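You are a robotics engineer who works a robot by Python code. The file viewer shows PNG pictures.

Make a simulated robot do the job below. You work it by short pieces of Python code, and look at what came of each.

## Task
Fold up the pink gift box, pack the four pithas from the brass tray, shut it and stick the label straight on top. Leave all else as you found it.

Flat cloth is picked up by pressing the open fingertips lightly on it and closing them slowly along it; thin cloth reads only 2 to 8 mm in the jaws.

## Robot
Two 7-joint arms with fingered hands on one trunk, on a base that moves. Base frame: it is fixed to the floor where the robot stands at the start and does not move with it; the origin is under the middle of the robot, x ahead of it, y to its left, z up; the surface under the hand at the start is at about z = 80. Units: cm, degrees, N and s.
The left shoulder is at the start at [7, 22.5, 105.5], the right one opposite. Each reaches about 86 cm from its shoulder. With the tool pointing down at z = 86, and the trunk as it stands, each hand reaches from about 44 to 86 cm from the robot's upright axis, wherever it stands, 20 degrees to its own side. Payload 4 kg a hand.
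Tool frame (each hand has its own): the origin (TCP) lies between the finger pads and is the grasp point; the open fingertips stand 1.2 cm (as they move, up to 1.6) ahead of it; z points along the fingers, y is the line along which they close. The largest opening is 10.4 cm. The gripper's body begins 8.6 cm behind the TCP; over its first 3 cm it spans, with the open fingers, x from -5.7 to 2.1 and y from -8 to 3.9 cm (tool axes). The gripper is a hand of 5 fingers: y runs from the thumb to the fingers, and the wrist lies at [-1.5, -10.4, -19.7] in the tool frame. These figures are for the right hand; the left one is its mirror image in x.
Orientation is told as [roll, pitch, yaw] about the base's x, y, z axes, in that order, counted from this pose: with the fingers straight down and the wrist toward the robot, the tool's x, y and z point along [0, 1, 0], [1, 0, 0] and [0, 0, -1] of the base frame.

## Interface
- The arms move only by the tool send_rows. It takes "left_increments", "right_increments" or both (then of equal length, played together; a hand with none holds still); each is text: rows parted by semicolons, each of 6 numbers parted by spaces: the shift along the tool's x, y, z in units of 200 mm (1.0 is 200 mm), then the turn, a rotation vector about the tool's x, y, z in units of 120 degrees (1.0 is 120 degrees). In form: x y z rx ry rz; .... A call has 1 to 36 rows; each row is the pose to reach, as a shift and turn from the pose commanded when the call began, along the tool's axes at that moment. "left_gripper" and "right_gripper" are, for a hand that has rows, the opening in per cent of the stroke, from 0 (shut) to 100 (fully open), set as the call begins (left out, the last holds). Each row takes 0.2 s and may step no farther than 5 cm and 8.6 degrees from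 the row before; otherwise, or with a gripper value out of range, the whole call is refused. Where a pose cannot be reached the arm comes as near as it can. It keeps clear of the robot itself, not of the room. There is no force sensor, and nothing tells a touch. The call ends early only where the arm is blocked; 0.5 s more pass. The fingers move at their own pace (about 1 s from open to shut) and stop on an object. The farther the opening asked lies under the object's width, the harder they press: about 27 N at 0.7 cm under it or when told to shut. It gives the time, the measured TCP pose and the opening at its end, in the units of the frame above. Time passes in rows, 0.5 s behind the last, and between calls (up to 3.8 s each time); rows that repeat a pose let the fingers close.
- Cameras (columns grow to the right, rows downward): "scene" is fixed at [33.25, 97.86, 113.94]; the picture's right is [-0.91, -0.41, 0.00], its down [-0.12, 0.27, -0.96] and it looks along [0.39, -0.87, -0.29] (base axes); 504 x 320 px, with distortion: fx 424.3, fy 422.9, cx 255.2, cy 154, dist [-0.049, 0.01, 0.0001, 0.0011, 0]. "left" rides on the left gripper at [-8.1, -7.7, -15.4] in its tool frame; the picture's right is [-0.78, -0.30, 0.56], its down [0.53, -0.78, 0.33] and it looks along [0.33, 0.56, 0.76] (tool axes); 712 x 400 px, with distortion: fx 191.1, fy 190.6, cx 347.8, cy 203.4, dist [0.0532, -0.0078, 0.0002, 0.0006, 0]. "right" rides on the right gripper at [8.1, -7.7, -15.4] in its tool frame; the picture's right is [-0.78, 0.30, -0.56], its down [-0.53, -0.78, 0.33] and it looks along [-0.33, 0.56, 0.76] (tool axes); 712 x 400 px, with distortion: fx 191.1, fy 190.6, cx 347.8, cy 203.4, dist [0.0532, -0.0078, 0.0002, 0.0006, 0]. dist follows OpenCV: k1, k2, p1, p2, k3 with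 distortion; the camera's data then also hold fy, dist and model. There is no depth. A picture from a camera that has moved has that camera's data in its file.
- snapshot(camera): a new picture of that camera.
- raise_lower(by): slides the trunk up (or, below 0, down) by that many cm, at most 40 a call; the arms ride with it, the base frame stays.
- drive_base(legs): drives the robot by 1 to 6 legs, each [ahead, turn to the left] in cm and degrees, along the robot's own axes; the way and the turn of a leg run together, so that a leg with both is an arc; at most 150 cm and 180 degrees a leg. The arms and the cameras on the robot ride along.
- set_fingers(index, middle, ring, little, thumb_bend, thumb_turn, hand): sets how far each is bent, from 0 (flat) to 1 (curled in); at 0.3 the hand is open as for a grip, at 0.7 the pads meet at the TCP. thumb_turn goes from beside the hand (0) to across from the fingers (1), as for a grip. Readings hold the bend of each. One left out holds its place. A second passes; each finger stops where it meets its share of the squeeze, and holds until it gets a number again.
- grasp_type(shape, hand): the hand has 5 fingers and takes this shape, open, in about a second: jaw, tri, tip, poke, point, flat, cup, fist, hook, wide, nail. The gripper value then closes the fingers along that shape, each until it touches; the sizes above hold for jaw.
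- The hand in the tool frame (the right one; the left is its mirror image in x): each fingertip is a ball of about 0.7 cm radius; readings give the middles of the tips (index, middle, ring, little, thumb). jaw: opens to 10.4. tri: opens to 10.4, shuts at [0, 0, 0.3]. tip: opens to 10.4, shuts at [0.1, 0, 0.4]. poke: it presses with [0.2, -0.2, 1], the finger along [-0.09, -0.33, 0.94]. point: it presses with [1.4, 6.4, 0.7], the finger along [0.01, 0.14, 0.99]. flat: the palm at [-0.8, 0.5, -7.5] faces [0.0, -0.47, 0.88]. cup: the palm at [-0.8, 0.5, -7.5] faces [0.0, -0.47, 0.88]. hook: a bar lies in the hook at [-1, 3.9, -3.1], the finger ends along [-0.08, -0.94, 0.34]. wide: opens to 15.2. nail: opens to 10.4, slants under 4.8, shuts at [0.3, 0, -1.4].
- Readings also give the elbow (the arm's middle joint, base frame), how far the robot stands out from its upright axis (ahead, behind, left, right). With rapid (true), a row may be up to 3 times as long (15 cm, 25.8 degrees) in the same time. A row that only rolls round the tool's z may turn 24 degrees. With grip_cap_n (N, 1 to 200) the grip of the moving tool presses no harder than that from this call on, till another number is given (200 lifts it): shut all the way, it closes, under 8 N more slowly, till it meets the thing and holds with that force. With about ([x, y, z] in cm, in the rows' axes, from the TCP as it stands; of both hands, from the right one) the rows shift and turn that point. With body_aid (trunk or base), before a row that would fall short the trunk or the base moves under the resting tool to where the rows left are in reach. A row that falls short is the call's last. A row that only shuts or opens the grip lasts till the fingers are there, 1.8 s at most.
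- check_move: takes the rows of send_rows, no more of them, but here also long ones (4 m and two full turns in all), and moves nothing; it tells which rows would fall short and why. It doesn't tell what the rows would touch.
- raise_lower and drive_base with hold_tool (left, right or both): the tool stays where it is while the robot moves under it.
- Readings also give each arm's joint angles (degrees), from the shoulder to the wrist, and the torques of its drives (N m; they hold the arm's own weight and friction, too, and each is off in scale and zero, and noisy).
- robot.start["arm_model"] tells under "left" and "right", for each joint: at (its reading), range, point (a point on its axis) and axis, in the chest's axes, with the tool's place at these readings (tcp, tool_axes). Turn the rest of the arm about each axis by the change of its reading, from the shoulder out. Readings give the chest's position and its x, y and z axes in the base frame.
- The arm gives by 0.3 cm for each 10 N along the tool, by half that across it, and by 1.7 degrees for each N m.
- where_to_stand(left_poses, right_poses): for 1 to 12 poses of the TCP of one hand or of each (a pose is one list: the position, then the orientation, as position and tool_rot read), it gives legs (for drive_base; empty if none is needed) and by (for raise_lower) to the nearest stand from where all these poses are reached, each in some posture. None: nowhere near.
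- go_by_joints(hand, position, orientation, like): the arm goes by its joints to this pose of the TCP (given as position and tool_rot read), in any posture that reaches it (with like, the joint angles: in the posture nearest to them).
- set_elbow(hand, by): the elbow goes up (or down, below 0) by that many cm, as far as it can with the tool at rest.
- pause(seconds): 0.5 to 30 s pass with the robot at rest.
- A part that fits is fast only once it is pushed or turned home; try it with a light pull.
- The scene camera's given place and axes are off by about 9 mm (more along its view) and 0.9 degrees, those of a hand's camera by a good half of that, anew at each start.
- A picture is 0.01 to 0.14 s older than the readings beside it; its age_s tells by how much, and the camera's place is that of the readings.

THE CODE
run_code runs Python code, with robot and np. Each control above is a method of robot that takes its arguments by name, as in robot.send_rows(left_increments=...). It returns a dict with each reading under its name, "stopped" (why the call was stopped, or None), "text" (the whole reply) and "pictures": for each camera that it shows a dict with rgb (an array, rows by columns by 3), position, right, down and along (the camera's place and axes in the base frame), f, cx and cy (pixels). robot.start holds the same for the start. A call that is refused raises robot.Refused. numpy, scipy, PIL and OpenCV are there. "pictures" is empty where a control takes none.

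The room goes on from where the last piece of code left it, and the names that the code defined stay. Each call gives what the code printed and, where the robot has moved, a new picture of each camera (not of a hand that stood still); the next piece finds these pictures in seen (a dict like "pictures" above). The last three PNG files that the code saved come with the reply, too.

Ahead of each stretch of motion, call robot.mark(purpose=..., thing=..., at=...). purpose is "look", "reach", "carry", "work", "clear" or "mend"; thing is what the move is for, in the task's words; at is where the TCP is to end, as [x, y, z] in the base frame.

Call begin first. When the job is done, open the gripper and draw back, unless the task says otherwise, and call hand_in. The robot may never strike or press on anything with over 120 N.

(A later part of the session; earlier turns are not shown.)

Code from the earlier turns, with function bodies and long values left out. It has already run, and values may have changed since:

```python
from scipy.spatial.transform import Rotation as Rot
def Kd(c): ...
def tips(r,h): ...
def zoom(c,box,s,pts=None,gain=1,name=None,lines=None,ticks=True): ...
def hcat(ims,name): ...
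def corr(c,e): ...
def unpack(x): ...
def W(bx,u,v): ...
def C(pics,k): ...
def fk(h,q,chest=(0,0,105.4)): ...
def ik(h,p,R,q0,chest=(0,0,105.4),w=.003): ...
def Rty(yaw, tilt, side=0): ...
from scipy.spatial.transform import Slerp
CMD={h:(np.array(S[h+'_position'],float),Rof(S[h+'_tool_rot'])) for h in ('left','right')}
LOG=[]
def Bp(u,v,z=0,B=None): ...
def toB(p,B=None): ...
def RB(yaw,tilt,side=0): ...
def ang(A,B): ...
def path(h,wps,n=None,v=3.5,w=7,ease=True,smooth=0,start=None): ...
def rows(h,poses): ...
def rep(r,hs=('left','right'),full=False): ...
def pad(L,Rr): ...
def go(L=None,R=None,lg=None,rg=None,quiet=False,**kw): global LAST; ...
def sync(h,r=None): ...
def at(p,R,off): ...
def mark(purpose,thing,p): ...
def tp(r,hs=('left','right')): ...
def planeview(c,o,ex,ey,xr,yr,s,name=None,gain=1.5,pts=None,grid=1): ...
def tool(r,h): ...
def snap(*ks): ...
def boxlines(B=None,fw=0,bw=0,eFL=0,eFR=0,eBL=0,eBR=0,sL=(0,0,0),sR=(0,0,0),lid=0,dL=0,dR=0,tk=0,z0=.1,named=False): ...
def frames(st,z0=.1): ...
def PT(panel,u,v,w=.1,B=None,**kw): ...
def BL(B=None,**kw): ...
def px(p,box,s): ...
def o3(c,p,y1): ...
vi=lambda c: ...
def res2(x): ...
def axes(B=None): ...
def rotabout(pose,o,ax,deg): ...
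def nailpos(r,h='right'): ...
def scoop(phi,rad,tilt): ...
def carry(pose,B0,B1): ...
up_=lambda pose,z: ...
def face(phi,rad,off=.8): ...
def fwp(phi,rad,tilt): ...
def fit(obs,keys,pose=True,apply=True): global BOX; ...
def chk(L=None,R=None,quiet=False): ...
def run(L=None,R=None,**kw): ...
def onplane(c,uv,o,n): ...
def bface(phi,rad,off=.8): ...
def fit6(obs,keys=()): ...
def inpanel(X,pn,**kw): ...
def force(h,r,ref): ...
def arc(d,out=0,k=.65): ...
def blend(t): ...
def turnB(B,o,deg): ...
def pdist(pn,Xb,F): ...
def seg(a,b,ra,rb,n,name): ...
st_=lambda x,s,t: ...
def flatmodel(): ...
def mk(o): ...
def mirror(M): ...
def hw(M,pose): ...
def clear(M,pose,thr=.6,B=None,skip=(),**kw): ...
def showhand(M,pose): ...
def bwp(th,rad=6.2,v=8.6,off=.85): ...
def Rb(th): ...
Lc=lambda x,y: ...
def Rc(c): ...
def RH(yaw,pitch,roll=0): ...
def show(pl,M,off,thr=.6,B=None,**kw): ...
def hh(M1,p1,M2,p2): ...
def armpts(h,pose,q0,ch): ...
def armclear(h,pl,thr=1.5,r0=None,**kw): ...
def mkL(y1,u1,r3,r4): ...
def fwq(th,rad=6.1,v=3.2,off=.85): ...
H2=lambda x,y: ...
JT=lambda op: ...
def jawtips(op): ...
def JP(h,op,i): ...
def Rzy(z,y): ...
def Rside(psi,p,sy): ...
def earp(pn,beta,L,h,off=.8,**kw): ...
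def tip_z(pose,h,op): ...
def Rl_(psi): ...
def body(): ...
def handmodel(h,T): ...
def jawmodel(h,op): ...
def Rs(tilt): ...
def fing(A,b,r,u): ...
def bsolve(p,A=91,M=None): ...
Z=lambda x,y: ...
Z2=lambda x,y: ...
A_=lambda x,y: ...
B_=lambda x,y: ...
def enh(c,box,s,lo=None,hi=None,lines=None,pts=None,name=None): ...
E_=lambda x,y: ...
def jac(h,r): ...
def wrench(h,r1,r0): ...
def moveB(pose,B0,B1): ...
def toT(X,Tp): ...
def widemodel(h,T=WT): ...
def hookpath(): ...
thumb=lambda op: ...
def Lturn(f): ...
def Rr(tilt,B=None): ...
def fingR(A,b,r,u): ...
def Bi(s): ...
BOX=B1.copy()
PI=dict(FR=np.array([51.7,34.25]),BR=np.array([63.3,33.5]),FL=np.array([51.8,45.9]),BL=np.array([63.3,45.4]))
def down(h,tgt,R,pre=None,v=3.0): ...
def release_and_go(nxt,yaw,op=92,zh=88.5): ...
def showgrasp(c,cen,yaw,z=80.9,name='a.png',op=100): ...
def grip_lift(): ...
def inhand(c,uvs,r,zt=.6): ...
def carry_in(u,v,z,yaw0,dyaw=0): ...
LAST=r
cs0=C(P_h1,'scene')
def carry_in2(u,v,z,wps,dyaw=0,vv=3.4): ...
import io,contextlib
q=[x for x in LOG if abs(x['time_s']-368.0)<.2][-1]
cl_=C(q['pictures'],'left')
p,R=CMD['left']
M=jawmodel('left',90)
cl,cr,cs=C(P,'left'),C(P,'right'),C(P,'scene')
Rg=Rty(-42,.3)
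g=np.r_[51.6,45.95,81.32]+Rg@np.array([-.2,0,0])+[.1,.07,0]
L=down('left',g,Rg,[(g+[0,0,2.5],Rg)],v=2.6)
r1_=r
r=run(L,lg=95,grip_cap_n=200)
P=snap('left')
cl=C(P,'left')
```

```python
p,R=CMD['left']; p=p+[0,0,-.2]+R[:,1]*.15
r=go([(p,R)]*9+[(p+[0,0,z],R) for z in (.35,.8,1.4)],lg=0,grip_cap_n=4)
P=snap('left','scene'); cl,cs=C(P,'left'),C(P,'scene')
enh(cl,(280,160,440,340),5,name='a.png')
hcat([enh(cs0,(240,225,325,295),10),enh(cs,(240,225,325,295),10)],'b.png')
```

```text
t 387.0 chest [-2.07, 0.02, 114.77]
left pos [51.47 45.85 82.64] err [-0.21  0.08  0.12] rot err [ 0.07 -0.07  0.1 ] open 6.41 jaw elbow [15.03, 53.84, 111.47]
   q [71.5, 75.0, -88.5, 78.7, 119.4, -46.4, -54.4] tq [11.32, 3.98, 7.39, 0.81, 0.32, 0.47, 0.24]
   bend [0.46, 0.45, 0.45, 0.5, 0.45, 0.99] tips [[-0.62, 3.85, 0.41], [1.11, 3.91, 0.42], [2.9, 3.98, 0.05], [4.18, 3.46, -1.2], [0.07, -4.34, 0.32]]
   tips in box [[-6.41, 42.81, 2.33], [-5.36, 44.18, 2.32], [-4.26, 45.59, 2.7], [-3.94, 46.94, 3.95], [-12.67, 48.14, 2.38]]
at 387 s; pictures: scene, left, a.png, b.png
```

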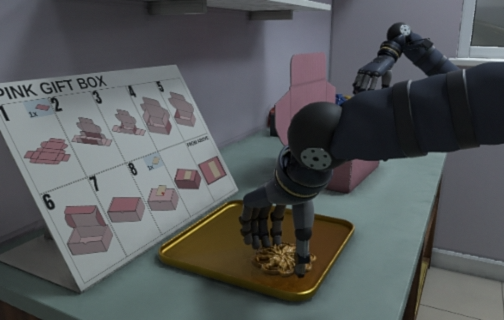

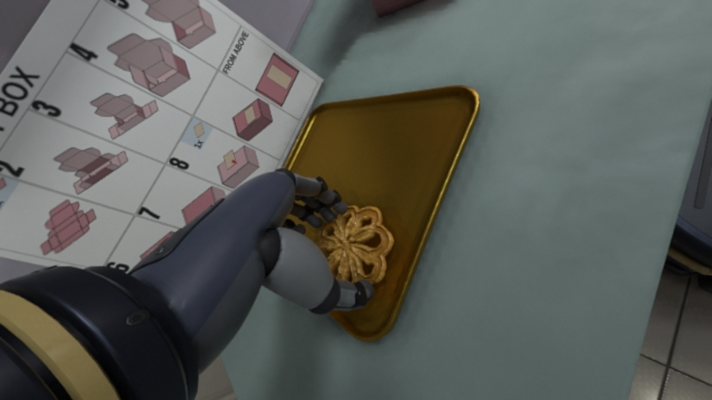

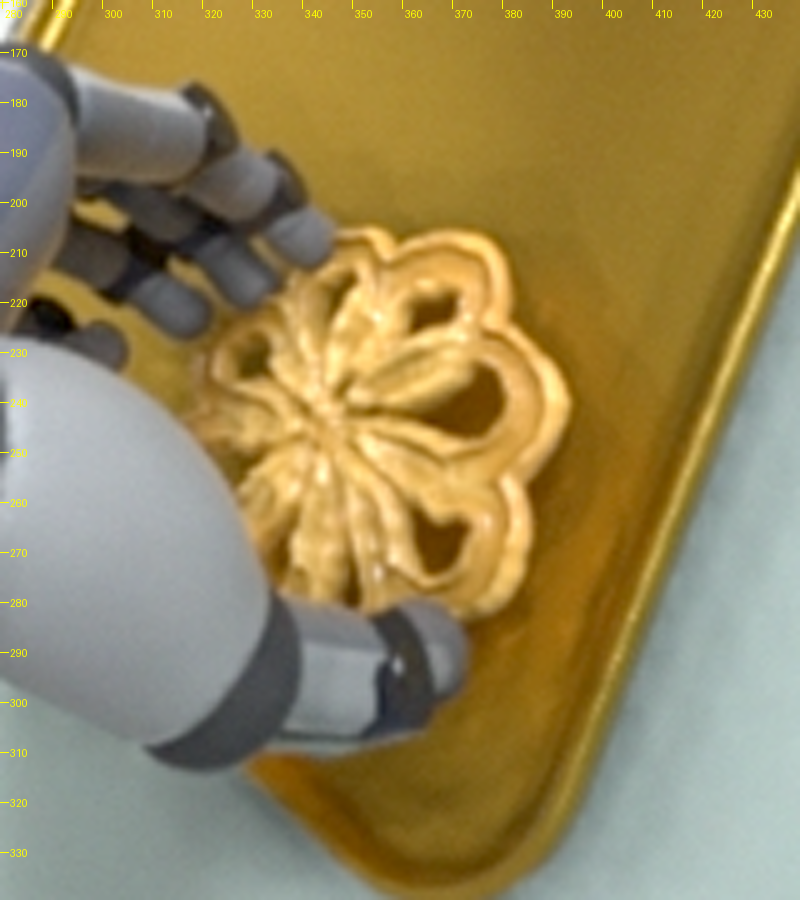

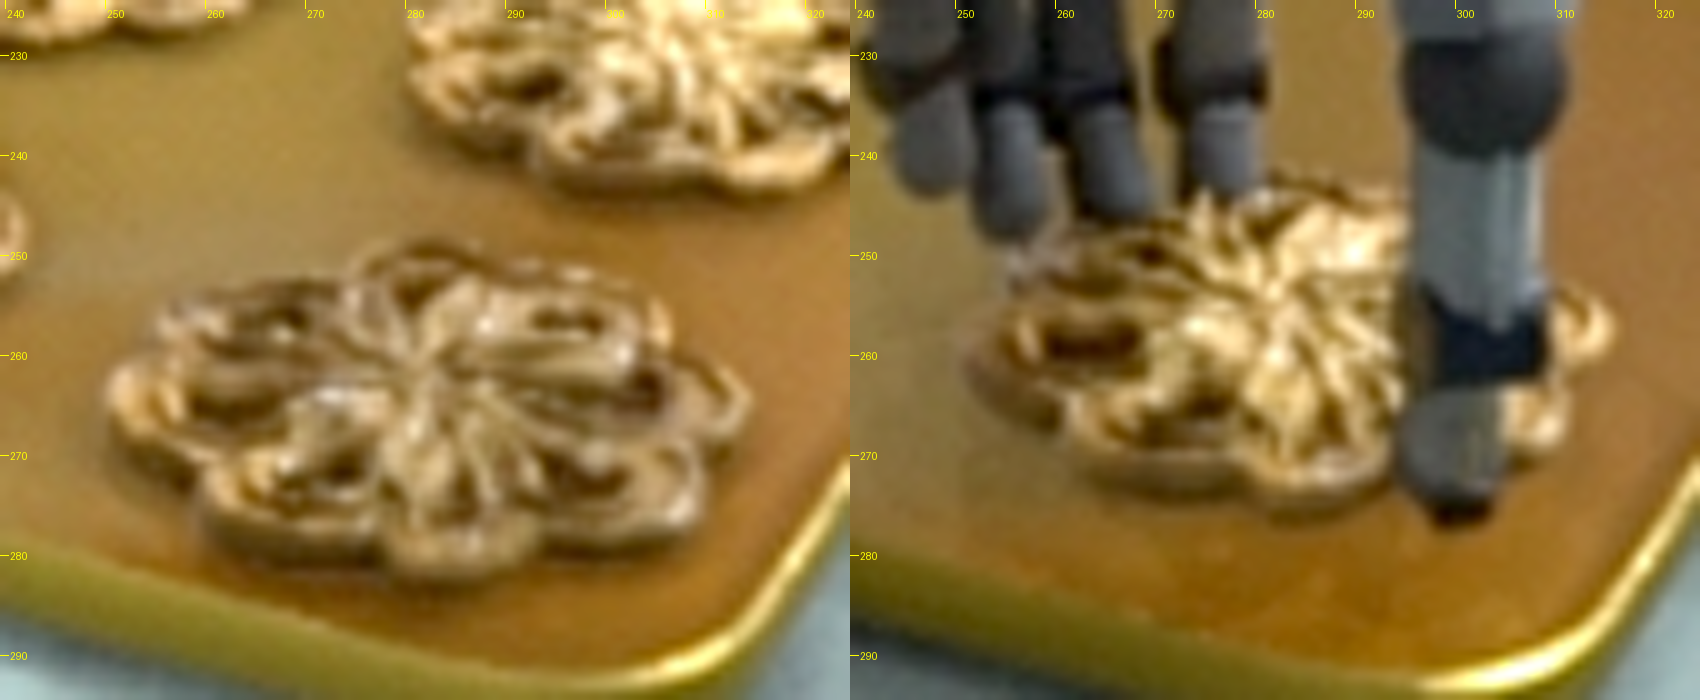

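```python
print(inhand(cl,[(344,242),(393,240),(380,212),(350,205),(318,232),(378,281)],r,.7))
p,R=CMD['left']
with contextlib.redirect_stdout(io.StringIO()):
    L=carry_in2(-.35,4.3,82.25,[(p+[0,-2.5,4],Rty(-38,.3)),(Bp(-1.5,20,11.8),Rty(-15,.3))])
M=jawmodel('left',80)
print([{k:x for k,x in clear(M,a,.6).items()} for a in L])
mark('carry','pitha',L[-1][0])
r=run(L)
P=snap('left','right'); cl,cr=C(P,'left'),C(P,'right')
enh(cl,(280,100,560,340),5,name='a.png')
enh(cr,(265,85,365,175),10,name='b.png')
```

```text
[[ 0.42  0.47  0.7 ]
 [-4.21 -1.75  0.7 ]
 [-4.27  1.21  0.7 ]
 [-1.67  3.81  0.7 ]
 [ 3.21  3.2   0.7 ]
 [-1.52 -4.17  0.7 ]]
[{}, {}, {}, {}, {}, {}, {}, {}, {}, {}, {}, {}, {}, {}, {}, {}, {}, {}, {}, {}]
t 391.2 chest [-2.06, -0.09, 114.26]
left pos [55.76  3.88 82.42] err [-0.14 -0.12  0.17] rot err [ 0.27 -0.33 -0.15] open 6.4 jaw elbow [34.83, 34.96, 108.85]
   q [80.1, 25.8, -99.0, 97.7, 41.4, -67.1, 79.0] tq [16.82, -0.69, 7.24, 1.41, -0.6, 0.13, 0.12]
   bend [0.46, 0.45, 0.45, 0.5, 0.45, 0.99] tips [[-0.62, 3.85, 0.41], [1.11, 3.91, 0.42], [2.9, 3.98, 0.05], [4.18, 3.46, -1.2], [0.07, -4.34, 0.32]]
   tips in box [[3.5, 3.67, 2.13], [3.57, 5.4, 2.13], [3.64, 7.19, 2.51], [3.11, 8.47, 3.76], [-4.69, 4.38, 2.13]]
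at 391 s; pictures: scene, left, a.png, b.png
```

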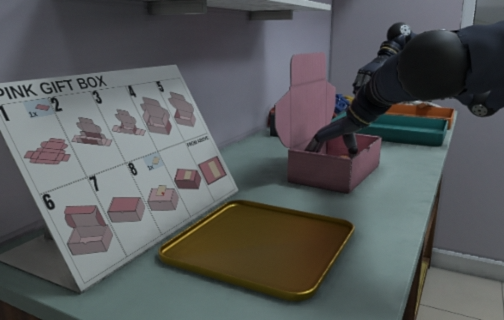

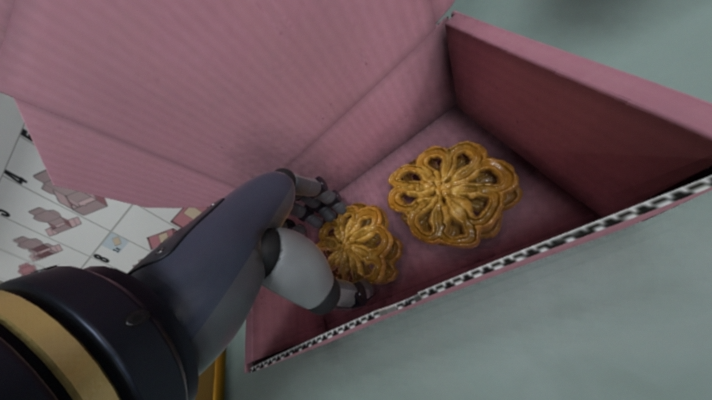

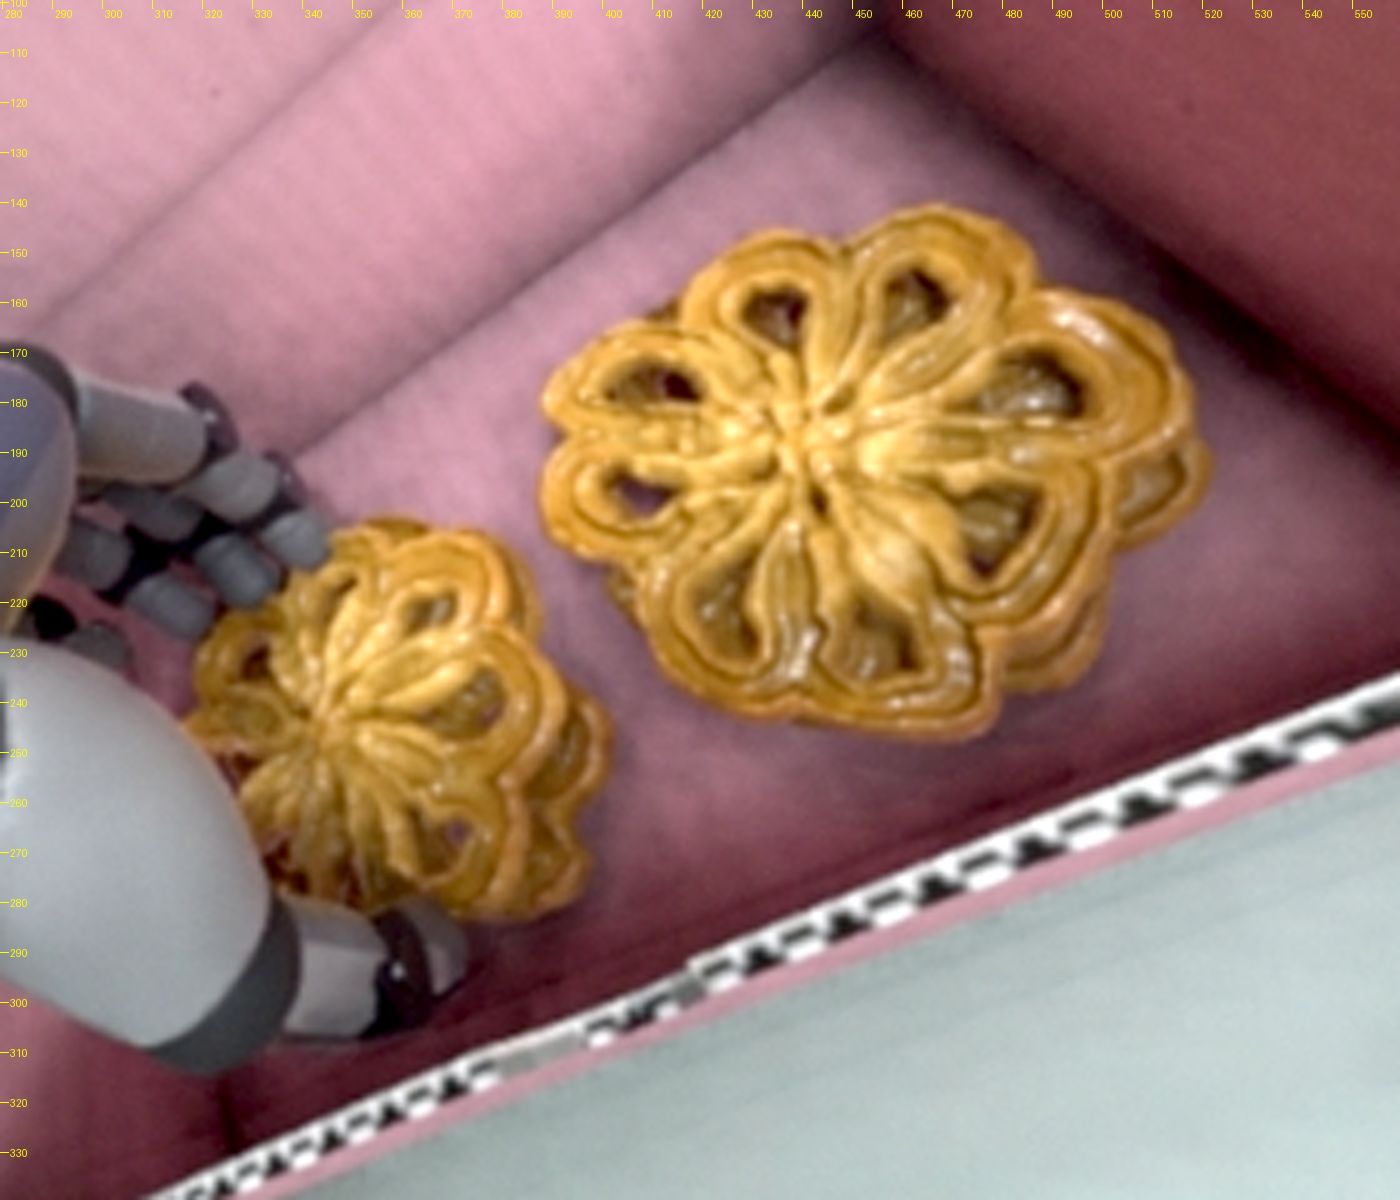

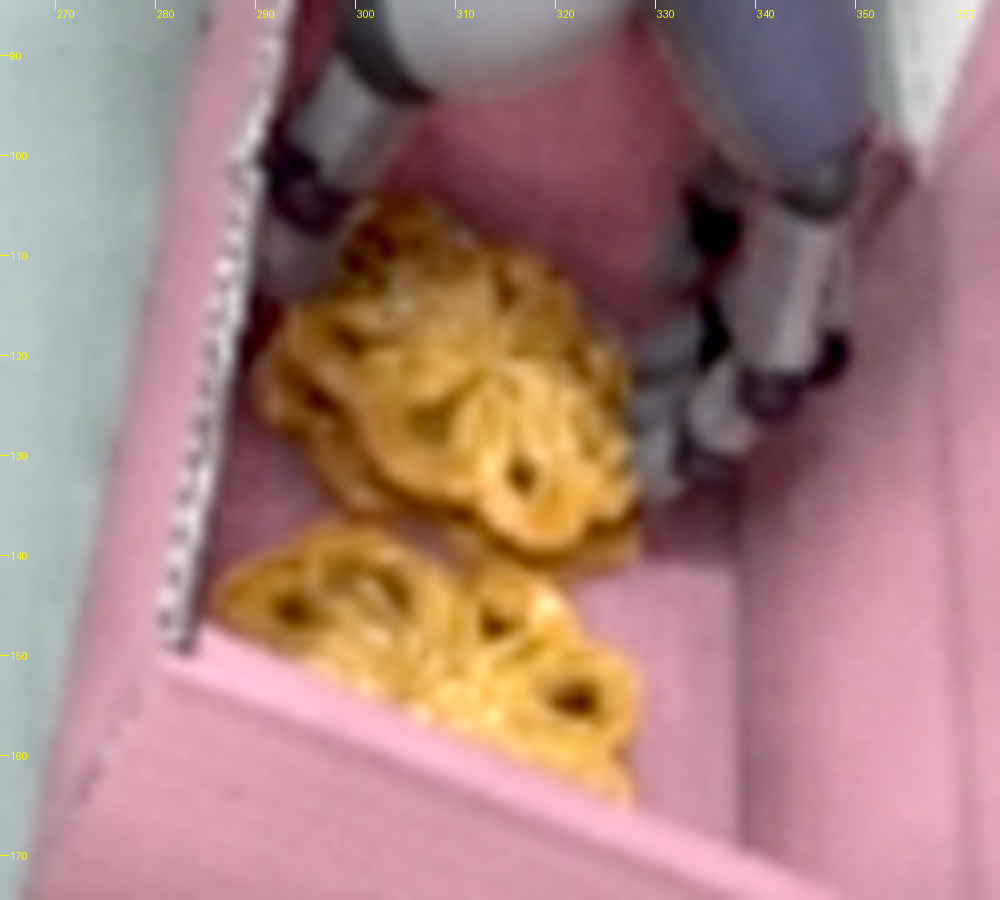

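```python
print(set((h,q[h+'_shape']) for q in LOG for h in ('left','right') if h+'_shape' in q))
for q in LOG:
    for h in ('left','right'):
        if q.get(h+'_shape') in('flat','cup'): print(h,q['time_s'],q[h+'_shape'],q[h+'_fingertips'],q[h+'_bend']); break
P=snap(); cl,cr,cs=C(P,'left'),C(P,'right'),C(P,'scene')
enh(cs,(265,45,345,160),9,lines=BL(),name='a.png')
enh(cr,(330,0,500,200),6,lines=BL(),name='b.png')
enh(cl,(0,0,300,260),4,lines=BL(),name='c.png')
```

```text
{('right', 'fingers'), ('right', 'nail'), ('left', 'jaw'), ('right', 'jaw'), ('left', 'flat'), ('right', 'wide'), ('left', 'fingers'), ('right', 'flat')}
left 46.9 flat [[-1.1, 9.57, -2.41], [0.94, 10.63, -1.85], [3.34, 9.68, -2.39], [5.41, 7.34, -3.31], [-4.09, 5.54, -4.7]] [0.01, 0.0, 0.0, 0.03, 0.7, 0.0]
left 50.7 flat [[-1.1, 9.57, -2.41], [1.04, 10.56, -1.72], [3.17, 9.71, -2.44], [5.47, 7.42, -3.26], [-4.09, 5.54, -4.7]] [0.01, 0.01, 0.0, 0.02, 0.72, 0.0]
left 54.7 flat [[-1.81, 9.83, -2.78], [2.36, 10.88, -2.44], [3.4, 9.76, -2.3], [5.45, 7.44, -3.42], [-4.07, 5.66, -4.69]] [0.0, 0.0, 0.0, 0.02, 0.32, 0.0]
left 56.4 flat [[-0.9, 9.61, -2.38], [0.68, 10.26, -1.59], [3.31, 9.59, -2.38], [5.45, 7.44, -3.42], [-4.07, 5.66, -4.69]] [0.01, 0.03, 0.0, 0.01, 0.32, 0.0]
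left 59.2 flat [[-1.07, 9.62, -2.38], [1.1, 10.77, -2.07], [3.31, 9.59, -2.38], [5.41, 7.62, -3.63], [-4.07, 5.66, -4.69]] [0.01, 0.0, 0.0, 0.0, 0.32, 0.0]
left 74.8 flat [[-1.07, 9.62, -2.38], [1.1, 10.77, -2.07], [3.23, 9.71, -2.36], [5.41, 7.62, -3.63], [-4.07, 5.66, -4.69]] [0.01, 0.0, 0.0, 0.0, 0.32, 0.0]
left 77.2 flat [[-1.07, 9.62, -2.38], [1.1, 10.77, -2.07], [3.23, 9.71, -2.36], [5.41, 7.62, -3.63], [-4.07, 5.66, -4.69]] [0.01, 0.0, 0.0, 0.0, 0.32, 0.0]
left 78.0 flat [[-1.07, 9.62, -2.38], [1.1, 10.77, -2.07], [3.23, 9.71, -2.36], [5.41, 7.62, -3.63], [-4.07, 5.66, -4.69]] [0.01, 0.0, 0.0, 0.0, 0.32, 0.0]
left 80.7 flat [[-1.07, 9.62, -2.38], [1.1, 10.77, -2.07], [3.23, 9.71, -2.36], [5.41, 7.62, -3.63], [-4.07, 5.66, -4.69]] [0.01, 0.0, 0.0, 0.0, 0.32, 0.0]
left 87.5 flat [[-1.07, 9.62, -2.38], [1.1, 10.77, -2.07], [3.23, 9.71, -2.36], [5.41, 7.62, -3.63], [-4.07, 5.66, -4.69]] [0.01, 0.0, 0.0, 0.0, 0.32, 0.0]
left 92.9 flat [[-1.07, 9.62, -2.38], [1.1, 10.77, -2.07], [3.23, 9.71, -2.36], [5.41, 7.62, -3.63], [-4.07, 5.66, -4.69]] [0.01, 0.0, 0.0, 0.0, 0.32, 0.0]
left 95.3 flat [[-1.07, 9.62, -2.38], [1.1, 10.77, -2.07], [3.25, 9.89, -2.37], [5.41, 7.62, -3.63], [-4.07, 5.66, -4.69]] [0.01, 0.0, 0.0, 0.0, 0.32, 0.0]
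left 97.9 flat [[-1.25, 9.67, -2.52], [1.1, 10.77, -2.07], [3.25, 9.89, -2.37], [5.41, 7.62, -3.63], [-4.07, 5.66, -4.69]] [0.0, 0.0, 0.0, 0.0, 0.32, 0.0]
left 100.8 flat [[-1.27, 9.62, -2.42], [1.1, 10.77, -2.07], [3.25, 9.89, -2.37], [5.41, 7.62, -3.63], [-4.07, 5.66, -4.69]] [0.0, 0.0, 0.0, 0.0, 0.32, 0.0]
left 104.0 flat [[-1.27, 9.62, -2.42], [1.1, 10.77, -2.07], [3.25, 9.89, -2.37], [5.41, 7.62, -3.63], [-4.07, 5.66, -4.69]] [0.0, 0.0, 0.0, 0.0, 0.32, 0.0]
left 107.5 flat [[-1.27, 9.62, -2.42], [1.1, 10.77, -2.07], [3.25, 9.89, -2.37], [5.41, 7.62, -3.63], [-3.72, 5.89, -4.82]] [0.0, 0.0, 0.0, 0.0, 0.71, 0.0]
left 109.4 flat [[-1.27, 9.62, -2.42], [1.1, 10.77, -2.07], [3.25, 9.89, -2.37], [5.41, 7.62, -3.63], [-3.0, 5.85, -4.82]] [0.0, 0.0, 0.0, 0.0, 0.75, 0.0]
left 111.7 flat [[-1.27, 9.62, -2.42], [1.1, 10.77, -2.07], [3.25, 9.89, -2.37], [5.41, 7.62, -3.63], [-4.14, 5.66, -4.65]] [0.0, 0.0, 0.0, 0.0, 0.7, 0.0]
left 113.6 flat [[-1.27, 9.62, -2.42], [1.1, 10.77, -2.07], [3.25, 9.89, -2.37], [5.41, 7.62, -3.63], [-3.68, 5.79, -4.68]] [0.0, 0.0, 0.0, 0.0, 0.7, 0.0]
left 124.3 flat [[-1.27, 9.62, -2.42], [1.1, 10.77, -2.07], [3.25, 9.89, -2.37], [5.41, 7.62, -3.63], [-4.1, 5.71, -4.69]] [0.0, 0.0, 0.0, 0.0, 0.32, 0.0]
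left 126.6 flat [[-1.27, 9.62, -2.42], [1.1, 10.77, -2.07], [3.25, 9.89, -2.37], [5.41, 7.62, -3.63], [-2.97, 5.98, -4.69]] [0.0, 0.0, 0.0, 0.0, 0.71, 0.0]
left 149.3 flat [[-1.27, 9.62, -2.42], [1.1, 10.77, -2.07], [3.25, 9.89, -2.37], [5.41, 7.62, -3.63], [-4.25, 5.6, -4.65]] [0.0, 0.0, 0.0, 0.0, 0.33, 0.0]
left 151.4 flat [[-1.27, 9.62, -2.42], [1.1, 10.77, -2.07], [3.25, 9.89, -2.37], [5.41, 7.62, -3.63], [-3.35, 5.92, -4.72]] [0.0, 0.0, 0.0, 0.0, 0.32, 0.01]
left 165.6 flat [[-1.27, 9.62, -2.42], [1.1, 10.77, -2.07], [3.25, 9.89, -2.37], [5.41, 7.62, -3.63], [-4.0, 5.78, -4.69]] [0.0, 0.0, 0.0, 0.0, 0.7, 0.0]
left 171.1 flat [[-1.27, 9.62, -2.42], [1.02, 10.74, -2.02], [2.8, 9.57, -2.18], [5.41, 7.62, -3.63], [-4.0, 5.78, -4.69]] [0.0, 0.0, 0.01, 0.0, 0.7, 0.0]
left 176.6 flat [[-1.27, 9.62, -2.42], [1.09, 10.71, -2.03], [3.22, 10.27, -2.96], [5.41, 7.62, -3.63], [-4.0, 5.78, -4.69]] [0.0, 0.0, 0.0, 0.0, 0.7, 0.0]
left 177.7 flat [[-1.27, 9.62, -2.42], [1.18, 10.71, -1.9], [3.28, 10.05, -2.75], [5.41, 7.62, -3.63], [-4.0, 5.78, -4.69]] [0.0, 0.0, 0.0, 0.0, 0.7, 0.0]
left 196.2 flat [[-1.27, 9.62, -2.42], [1.18, 10.71, -1.9], [3.25, 9.68, -2.37], [5.41, 7.62, -3.63], [-4.0, 5.78, -4.69]] [0.0, 0.0, 0.0, 0.0, 0.7, 0.0]
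left 198.5 flat [[-1.27, 9.62, -2.42], [1.18, 10.71, -1.9], [3.25, 9.68, -2.37], [5.41, 7.62, -3.63], [-4.0, 5.78, -4.69]] [0.0, 0.0, 0.0, 0.0, 0.7, 0.0]
left 202.7 flat [[-1.27, 9.62, -2.42], [1.18, 10.71, -1.9], [3.26, 9.8, -2.33], [5.41, 7.62, -3.63], [-4.0, 5.78, -4.69]] [0.0, 0.0, 0.0, 0.0, 0.7, 0.0]
left 204.0 flat [[-1.27, 9.62, -2.42], [1.18, 10.71, -1.9], [3.26, 9.8, -2.33], [5.41, 7.62, -3.63], [-4.0, 5.78, -4.69]] [0.0, 0.0, 0.0, 0.0, 0.7, 0.0]
left 212.4 flat [[-1.27, 9.62, -2.42], [1.18, 10.71, -1.9], [3.15, 9.83, -2.4], [5.41, 7.62, -3.63], [-4.0, 5.78, -4.69]] [0.0, 0.0, 0.0, 0.0, 0.7, 0.0]
left 216.1 flat [[-1.27, 9.62, -2.42], [1.13, 10.59, -1.89], [3.31, 9.76, -2.39], [5.41, 7.62, -3.63], [-4.0, 5.78, -4.69]] [0.0, 0.0, 0.0, 0.0, 0.7, 0.0]
at 391 s; pictures: a.png, b.png, c.png
```

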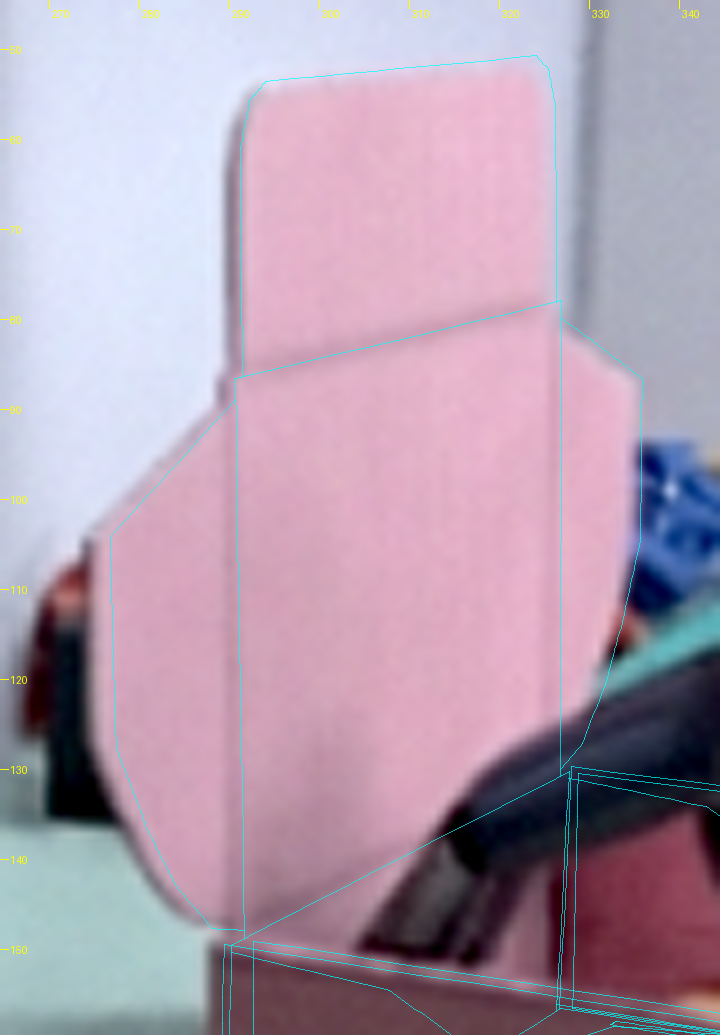

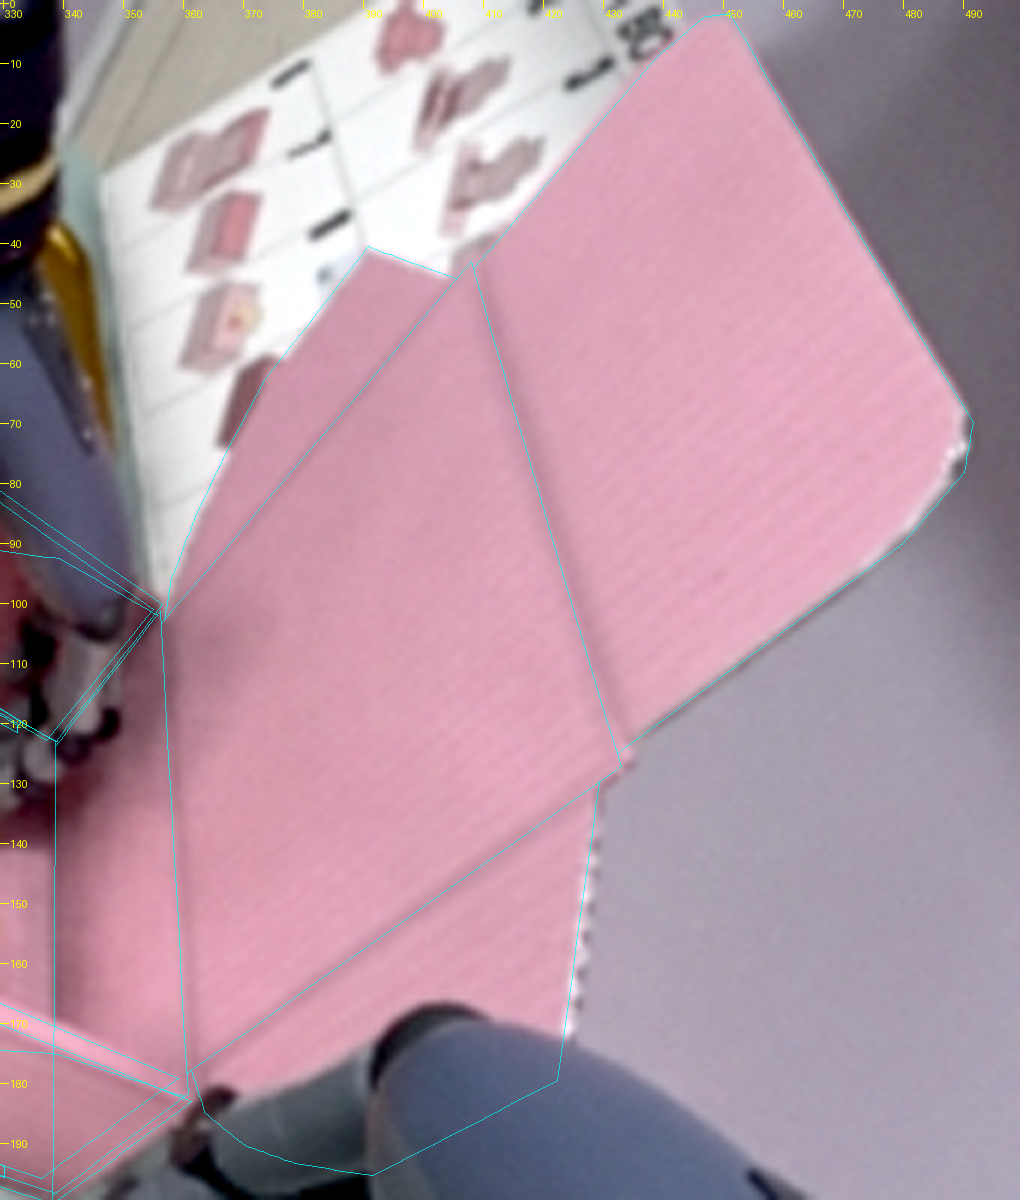

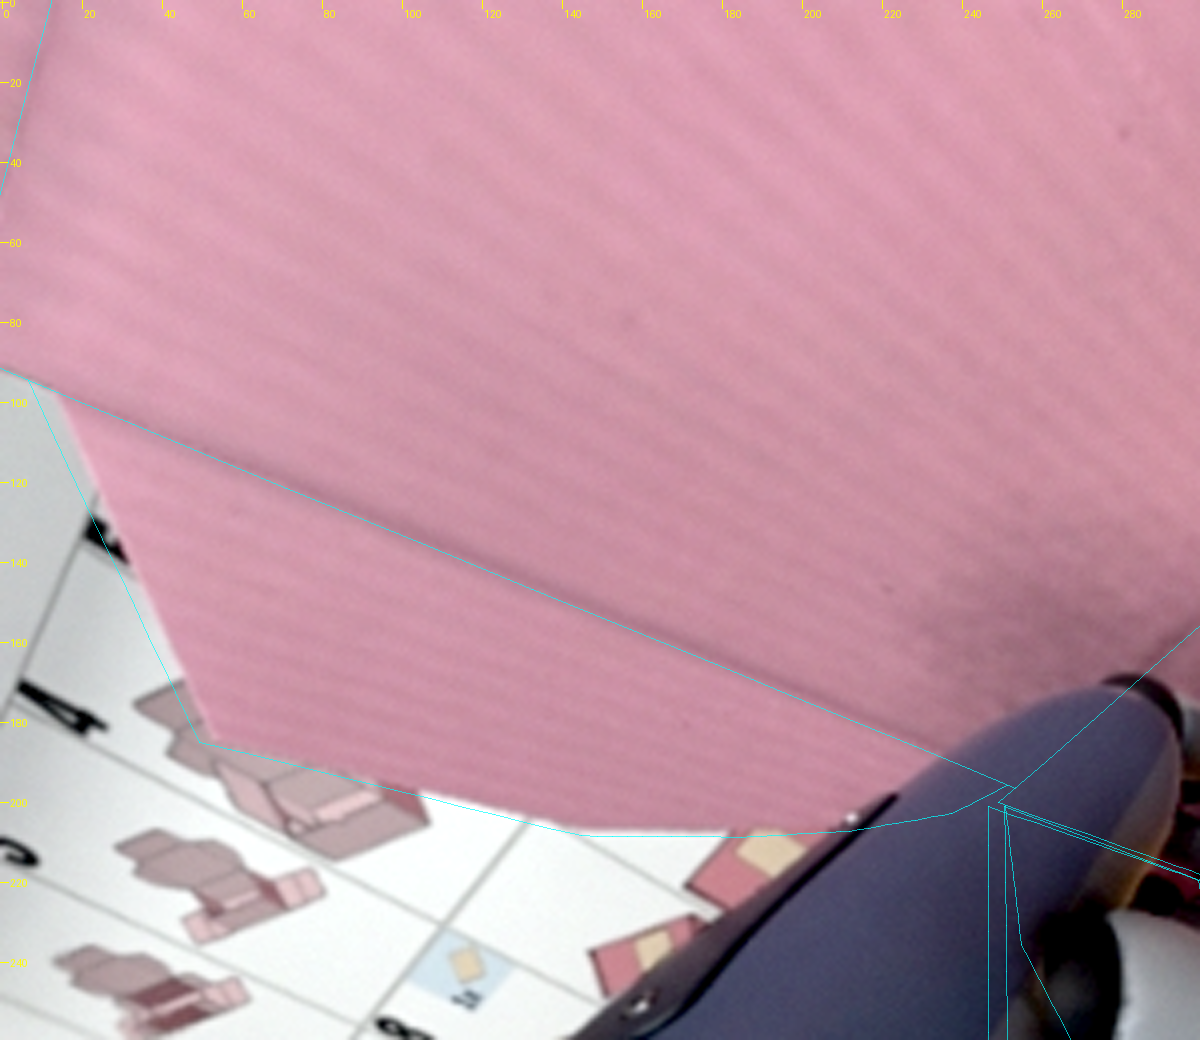

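```python
FT=np.array([[-1.15,9.62,-2.41],[1.05,10.7,-1.95],[3.25,9.72,-2.38],[5.41,7.55,-3.55],[-4.05,5.7,-4.69]])  # left hand, flat
def flatmodel(h,T=None):
    T=FT if T is None else np.array(T,float)*([1,1,1] if h=='left' else [-1,1,1])
    o=list(body())
    for nm,t,x in zip(('idx','mid','ring','lit'),T[:4],(-0.9,1.0,2.8,4.5)):
        m=np.array([x,2.0,-6.6]); o+=seg(t,m,.7,1.0,12,nm)
    o+=seg(T[4],(-3.3,1.0,-7.0),.7,1.0,7,'th')+seg((-3.3,1.0,-7.0),(-1.2,-3,-8.8),1.2,1.5,4,'th2')
    M=mk(o); return M if h=='left' else mirror(M)
FL_,FR_=flatmodel('left'),flatmodel('right')
ft=np.array([0,.88,.475]);ft/=np.linalg.norm(ft);nt=np.array([0,-ft[2],ft[1]])
def Rbox(B=None):
    B=BOX if B is None else B
    return Rot.from_euler('z',B[3],degrees=True).as_matrix()
def Rflat(h,beta,gam,p=0):
    s=1 if h=='left' else -1;b,g_,pp=np.radians([beta,gam,p])
    a=np.array([np.cos(b),-s*np.sin(b),0]);inn=np.array([-np.sin(b),-s*np.cos(b),0]);z=np.array([0,0,1.])
    f=a*np.cos(pp)-z*np.sin(pp);up=a*np.sin(pp)+z*np.cos(pp)
    n=inn*np.cos(g_)-up*np.sin(g_)
    W=np.c_[f,n,np.cross(f,n)];T=np.c_[ft,nt,np.cross(ft,nt)]
    return Rbox()@W@T.T
IDX={'left':FT[0].copy(),'right':FT[0]*[-1,1,1]}
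BETA,GAM,OV,SS=25,45,2.4,10.9
def tipuv(delta,beta=BETA,ov=OV):
    # ball centre in lid coordinates: (depth h ahead of the lid plane, |v|)
    b=np.radians(beta);d=np.radians(delta);dt=np.radians(90-beta+1)
    f=np.array([-np.cos(b),-np.sin(b)]);out=np.array([-np.sin(b),np.cos(b)])
    def e(d): return np.array([6.55*np.sin(d),10.55+6.55*np.cos(d)])+f*ov+out*.82
    if d<=dt: return e(d)
    c=e(dt)-[0,10.55];hh_=c@[np.sin(dt),np.cos(dt)]-.7*(d-dt)
    return np.array([0,10.55])+hh_*np.array([np.sin(d),np.cos(d)])+.8*np.array([-np.cos(d),np.sin(d)])
def tipbox(h,delta,phi,du=0,dv=0,s=SS):
    H,V=tipuv(delta);ph=np.radians(phi);sg=1 if h=='left' else -1
    return Bp(7.25-s*np.sin(ph)-H*np.cos(ph)+du,sg*(V+dv),7.59+s*np.cos(ph)-H*np.sin(ph))
def clap(h,delta,phi,du=0,dv=0,gam=GAM,p=0,s=SS): return at(tipbox(h,delta,phi,du,dv,s),Rflat(h,BETA,gam,p),IDX[h])
for de,ph in [(0,-2.8),(20,2),(45,0),(66,0),(80,2),(96,5),(96,20),(96,40),(96,50),(96,57)]:
    a,b=clap('left',de,ph),clap('right',de,ph)
    print(de,ph,np.round(toB(tipbox('left',de,ph)),2),np.round(a[0],1),clear(FL_,a,.6,lid=ph,dL=de,dR=de),hh(FL_,a,FR_,b))
```

```text
0 -2.8 [10.3  16.83 18.35] [59.4 15.6 92.7] {'idx-dL-': 0.0} (32.3, np.str_('idx'), np.str_('idx'))
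20 2 [ 7.15 16.43 18.49] [56.2 15.6 92.9] {'idx-dL-': 0.0} (31.5, np.str_('idx'), np.str_('idx'))
45 0 [ 5.14 14.91 18.49] [54.1 14.3 92.9] {'idx-dL-': 0.0} (28.4, np.str_('idx'), np.str_('idx'))
66 0 [ 3.79 12.94 18.49] [52.5 12.5 92.9] {'idx-dL-': -0.0} (24.5, np.str_('idx'), np.str_('idx'))
80 2 [ 3.11 12.03 18.35] [51.7 11.6 92.7] {'idx-dL-': 0.0} (22.7, np.str_('idx'), np.str_('idx'))
96 5 [ 2.48 10.95 18.11] [51.  10.6 92.5] {'idx-dL-': -0.0} (20.5, np.str_('idx'), np.str_('idx'))
96 20 [-0.08 10.95 16.52] [48.5 10.9 90.9] {'idx-dL-': -0.0} (20.5, np.str_('idx'), np.str_('idx'))
96 40 [-2.69 10.95 13.48] [45.9 11.2 87.9] {'idx-dL-': -0.0} (20.5, np.str_('idx'), np.str_('idx'))
96 50 [-3.56 10.95 11.66] [45.  11.3 86. ] {'idx-dL-': -0.0} (20.5, np.str_('idx'), np.str_('idx'))
96 57 [-3.98 10.95 10.31] [44.6 11.3 84.7] {'idx-dL-': -0.0, 'mid-owL-': 0.4, 'mid-topL-': 0.4} (20.5, np.str_('idx'), np.str_('idx'))
at 391 s; pictures: none, as the robot has not moved
```

```python
preL=clap('left',0,-2.8,du=-2.5,dv=3.2); preR=clap('right',0,-2.8,du=-2.5,dv=3.2)
p,R=CMD['left']
L=[(p+[0,0,-.1],R),(p+[0,0,-.05],R),(p+[0,0,.8],R)]
top=p.copy();top[2]=90.8
sl=lambda A,B_,t:Slerp([0,1],Rot.from_matrix([A,B_]))(t).as_matrix()
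L+=path('left',[(top,R),(Bp(-2.5,11,13),sl(R,preL[1],.35)),preL],v=3.2,w=7.5,smooth=.5,start=L[-1])
Rr_=path('right',[preR],n=len(L)-3); Rr_=[CMD['right']]*3+Rr_
ML=jawmodel('left',85);MR=jawmodel('right',35)
for a,b in zip(L,Rr_): print(np.round(a[0],1),np.round(b[0],1),{k:x for k,x in clear(ML,a,.9).items() if 'base' not in k and 'table' not in k},clear(MR,b,1.5))
print(ang(R,preL[1]),ang(CMD['right'][1],preR[1]),clear(FL_,preL,3),clear(FR_,preR,3))
seq=[(0,-2.8),(20,2),(45,0),(66,0),(96,5),(96,20),(96,40),(96,58)]
print(chk(L+[clap('left',*x) for x in seq],Rr_+[clap('right',*x) for x in seq]))
for h,pl in (('left',L),('right',Rr_)):
    q=np.array(LAST[h+'_joint angles']);ch=np.array(LAST['chest position'])
    for po in pl[3::3]+[clap(h,*x) for x in seq]:
        q,e,J=armpts(h,po,q,ch)
        print(h,np.round(q),round(e,2),np.round(J[3],0),np.round(J[5],0))
```

```text
[55.9  4.  82.2] [ 52. -25.  94.] {'idx-bw+': 0.8, 'ring-bw+': 0.8, 'mid-bw+': 0.8, 'ring2-bw+': 0.7, 'lit2-bw+': 0.9, 'idx2-bw+': 0.8, 'mid2-bw+': 0.8, 'lit2-lid+': 0.9} {}
[55.9  4.  82.2] [ 52. -25.  94.] {'idx-bw+': 0.8, 'ring-bw+': 0.8, 'mid-bw+': 0.8, 'ring2-bw+': 0.7, 'lit2-bw+': 0.9, 'idx2-bw+': 0.8, 'mid2-bw+': 0.8, 'lit2-lid+': 0.9} {}
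[55.9  4.  83. ] [ 52. -25.  94.] {'idx-bw+': 0.8, 'ring-bw+': 0.8, 'mid-bw+': 0.8, 'ring2-bw+': 0.7, 'idx2-bw+': 0.8, 'mid2-bw+': 0.8, 'idx-lid+': 0.9, 'ring-lid+': 0.8, 'mid-lid+': 0.9, 'ring2-lid+': 0.7, 'idx2-lid+': 0.8, 'mid2-lid+': 0.8} {}
[55.9  4.  84.6] [ 52.1 -24.7  94. ] {'idx-lid+': 0.9, 'ring-lid+': 0.8, 'mid-lid+': 0.9, 'ring2-lid+': 0.8, 'idx2-lid+': 0.8, 'mid2-lid+': 0.8} {}
[55.9  4.  87.8] [ 52.2 -24.2  93.8] {} {}
[55.8  4.5 90.6] [ 52.3 -23.7  93.7] {} {}
[55.3  6.8 91.7] [ 52.4 -23.1  93.6] {} {}
[54.6  9.5 92.5] [ 52.5 -22.6  93.4] {} {}
[54.7 11.7 92.9] [ 52.6 -22.   93.3] {} {}
[55.3 13.5 92.9] [ 52.7 -21.5  93.2] {} {}
[56.  15.3 92.8] [ 52.8 -21.   93. ] {} {}
[56.6 17.1 92.8] [ 52.9 -20.4  92.9] {} {}
[57.1 18.4 92.7] [ 53.  -20.   92.8] {} {}
[57.3 19.1 92.7] [ 53.  -19.8  92.7] {} {}
52.94354777381302 73.4243290459629 {'idx-dL-': 2.2} {'idx-dR-': 2.2}
22 rows: every row is in reach
True
left [ 82.  26. -98.  99.  44. -68.  78.] 0.0 [ 35.  35. 110.] [ 46.   7. 104.]
left [ 87.  37. -93. 108.  51. -65.  74.] 0.0 [ 32.  41. 113.] [ 45.  12. 111.]
left [ 81.  58. -91. 110.  59. -32.  62.] 0.0 [ 24.  49. 111.] [ 44.  26. 107.]
left [ 45.  60. -53.  97. 110. -26.   2.] 0.01 [ 19.  50. 102.] [ 46.  36. 101.]
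left [ 47.  53. -53.  92. 110. -26.   1.] 0.0 [ 21.  48. 101.] [ 49.  34. 100.]
left [ 45.  58. -54. 100. 108. -22.   5.] 0.0 [ 19.  50. 102.] [ 45.  34. 101.]
left [ 45.  61. -58. 106. 102. -18.  13.] 0.0 [ 18.  50. 103.] [ 43.  32. 101.]
left [ 45.  61. -60. 110.  88. -16.  26.] 0.01 [ 18.  50. 103.] [ 42.  30. 101.]
left [ 41.  59. -56. 113.  73. -17.  39.] 0.01 [ 18.  50. 101.] [ 40.  29. 100.]
left [ 35.  62. -54. 117.  68. -15.  42.] 0.0 [ 16.  51. 101.] [38. 29. 99.]
left [ 27.  63. -52. 119.  62. -11.  43.] 0.0 [ 13.  51. 100.] [35. 29. 96.]
left [ 23.  62. -54. 117.  61.  -6.  41.] 0.0 [13. 51. 99.] [34. 29. 92.]
right [ 38.  35.  -7.  97.  76. -96. -35.] 0.0 [ 23. -41.  94.] [ 48. -37. 112.]
right [ 29.  31.   2. 101.  74. -88. -21.] 0.0 [ 20. -39.  90.] [ 46. -38. 108.]
right [ 20.  24.   9. 106.  69. -79.  -6.] 0.0 [ 17. -36.  87.] [ 42. -38. 104.]
right [ 12.  14.  14. 113.  60. -71.   8.] 0.0 [ 14. -31.  84.] [ 39. -36. 101.]
right [ 16.  10.  10. 110.  54. -68.  11.] 0.0 [ 16. -29.  84.] [ 41. -32. 100.]
right [ 11.   9.  11. 116.  53. -69.  13.] 0.0 [ 13. -28.  83.] [ 38. -31. 101.]
right [  8.   7.   9. 121.  51. -69.  14.] 0.0 [ 12. -27.  82.] [ 37. -30. 101.]
right [  7.   5.   7. 124.  47. -69.  16.] 0.0 [ 11. -26.  82.] [ 35. -28. 101.]
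right [  4.   3.   4. 126.  44. -68.  17.] 0.0 [  9. -24.  82.] [ 34. -26. 100.]
right [ -2.   2.   4. 129.  44. -66.  15.] 0.0 [  6. -24.  81.] [ 32. -25.  99.]
right [ -9.   2.   4. 130.  46. -61.  10.] 0.0 [  2. -24.  81.] [ 29. -25.  96.]
right [-15.   2.   4. 128.  49. -55.   4.] 0.0 [ -1. -24.  82.] [ 28. -25.  92.]
at 391 s; pictures: scene
```

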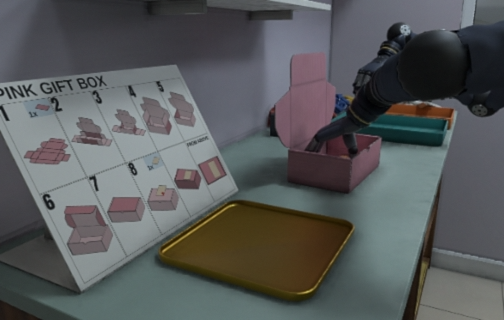

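```python
mark('reach','pink gift box',preL[0])
r=go(L,Rr_,lg=85,rg=80,grip_cap_n=200)
for h in ('left','right'):
    r=robot.grasp_type(shape='flat',hand=h); LAST=r; LOG.append(r)
rep(r)
P=snap(); cl,cr,cs=C(P,'left'),C(P,'right'),C(P,'scene')
zoom(cl,(0,0,712,400),2.2,name='a.png',lines=BL(),pts=[np.r_[t,.7] for t in tips(r,'left')])
zoom(cr,(0,0,712,400),2.2,name='b.png',lines=BL(),pts=[np.r_[t,.7] for t in tips(r,'right')])
```

```text
t 394.6 chest [-2.18, -0.07, 114.58]
left pos [57.1  18.95 92.79] err [-0.18 -0.13  0.06] rot err [-0.04 -0.48 -0.03] open 8.57 jaw elbow [18.9, 50.91, 104.99]
   q [51.8, 62.2, -64.1, 95.3, 133.0, -21.0, -17.1] tq [13.03, 5.08, 8.77, 2.54, 0.36, 0.47, 0.11]
   bend [0.36, 0.36, 0.36, 0.36, 0.38, 0.98] tips [[-0.62, 5.15, 0.38], [1.06, 5.1, 0.39], [2.84, 5.26, 0.02], [4.32, 5.18, -1.54], [0.05, -5.24, 0.17]]
   tips in box [[4.04, 18.39, 14.84], [4.51, 19.46, 13.63], [5.14, 20.87, 12.66], [5.24, 23.02, 12.56], [-5.52, 19.69, 10.93]]
right pos [ 53.05 -19.99  92.66] err [ 0.02 -0.15 -0.07] rot err [ 0.24  0.22 -0.18] open 8.38 jaw elbow [12.59, -31.6, 83.66]
   q [10.4, 15.4, 12.8, 113.1, 60.6, -67.0, 11.0] tq [8.93, 5.37, 0.89, 5.0, 0.78, 1.49, -0.28]
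   bend [0.38, 0.38, 0.38, 0.38, 0.38, 0.99] tips [[0.6, 4.87, 0.45], [-1.13, 4.84, 0.38], [-2.79, 4.91, 0.12], [-4.15, 4.97, -1.51], [0.0, -4.97, 0.27]]
   tips in box [[4.03, -18.69, 14.51], [4.5, -19.85, 13.31], [5.01, -21.1, 12.31], [5.19, -23.22, 12.38], [-5.08, -19.83, 10.92]]
t 396.4 chest [-2.18, -0.04, 114.58]
left pos [57.13 19.02 92.96] err [-0.15 -0.06  0.23] rot err [-0.04 -0.48 -0.03] open 0.0 flat elbow [18.9, 50.91, 104.99]
   q [51.9, 62.3, -64.2, 95.3, 132.9, -20.9, -16.9] tq [12.62, 5.19, 8.07, 2.74, 0.22, 0.49, 0.14]
   bend [0.0, 0.0, 0.01, 0.03, 0.32, 0.0] tips [[-1.18, 9.4, -2.23], [1.02, 10.63, -1.87], [3.23, 9.67, -2.44], [5.39, 7.29, -3.37], [-4.11, 5.64, -4.77]]
   tips in box [[7.42, 19.81, 18.49], [9.31, 20.86, 17.14], [8.99, 22.78, 15.6], [7.25, 25.04, 13.84], [2.57, 20.13, 20.84]]
right pos [ 53.04 -19.97  92.64] err [ 0.01 -0.13 -0.09] rot err [ 0.14  0.12 -0.12] open 9.57 flat elbow [12.59, -31.6, 83.66]
   q [10.4, 15.4, 12.8, 113.0, 60.7, -67.0, 10.8] tq [9.29, 4.88, 1.5, 5.13, 0.77, 1.6, -0.29]
   bend [0.03, 0.04, 0.06, 0.06, 0.33, 0.2] tips [[1.19, 9.25, -2.09], [-0.98, 10.1, -1.39], [-3.19, 9.13, -1.75], [-5.41, 7.15, -3.09], [4.67, 5.24, -4.47]]
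   tips in box [[7.53, -19.94, 17.95], [9.09, -20.74, 16.26], [8.78, -22.49, 14.59], [7.35, -25.07, 13.19], [2.34, -19.8, 20.56]]
at 396 s; pictures: scene, right, left, a.png, b.png
```

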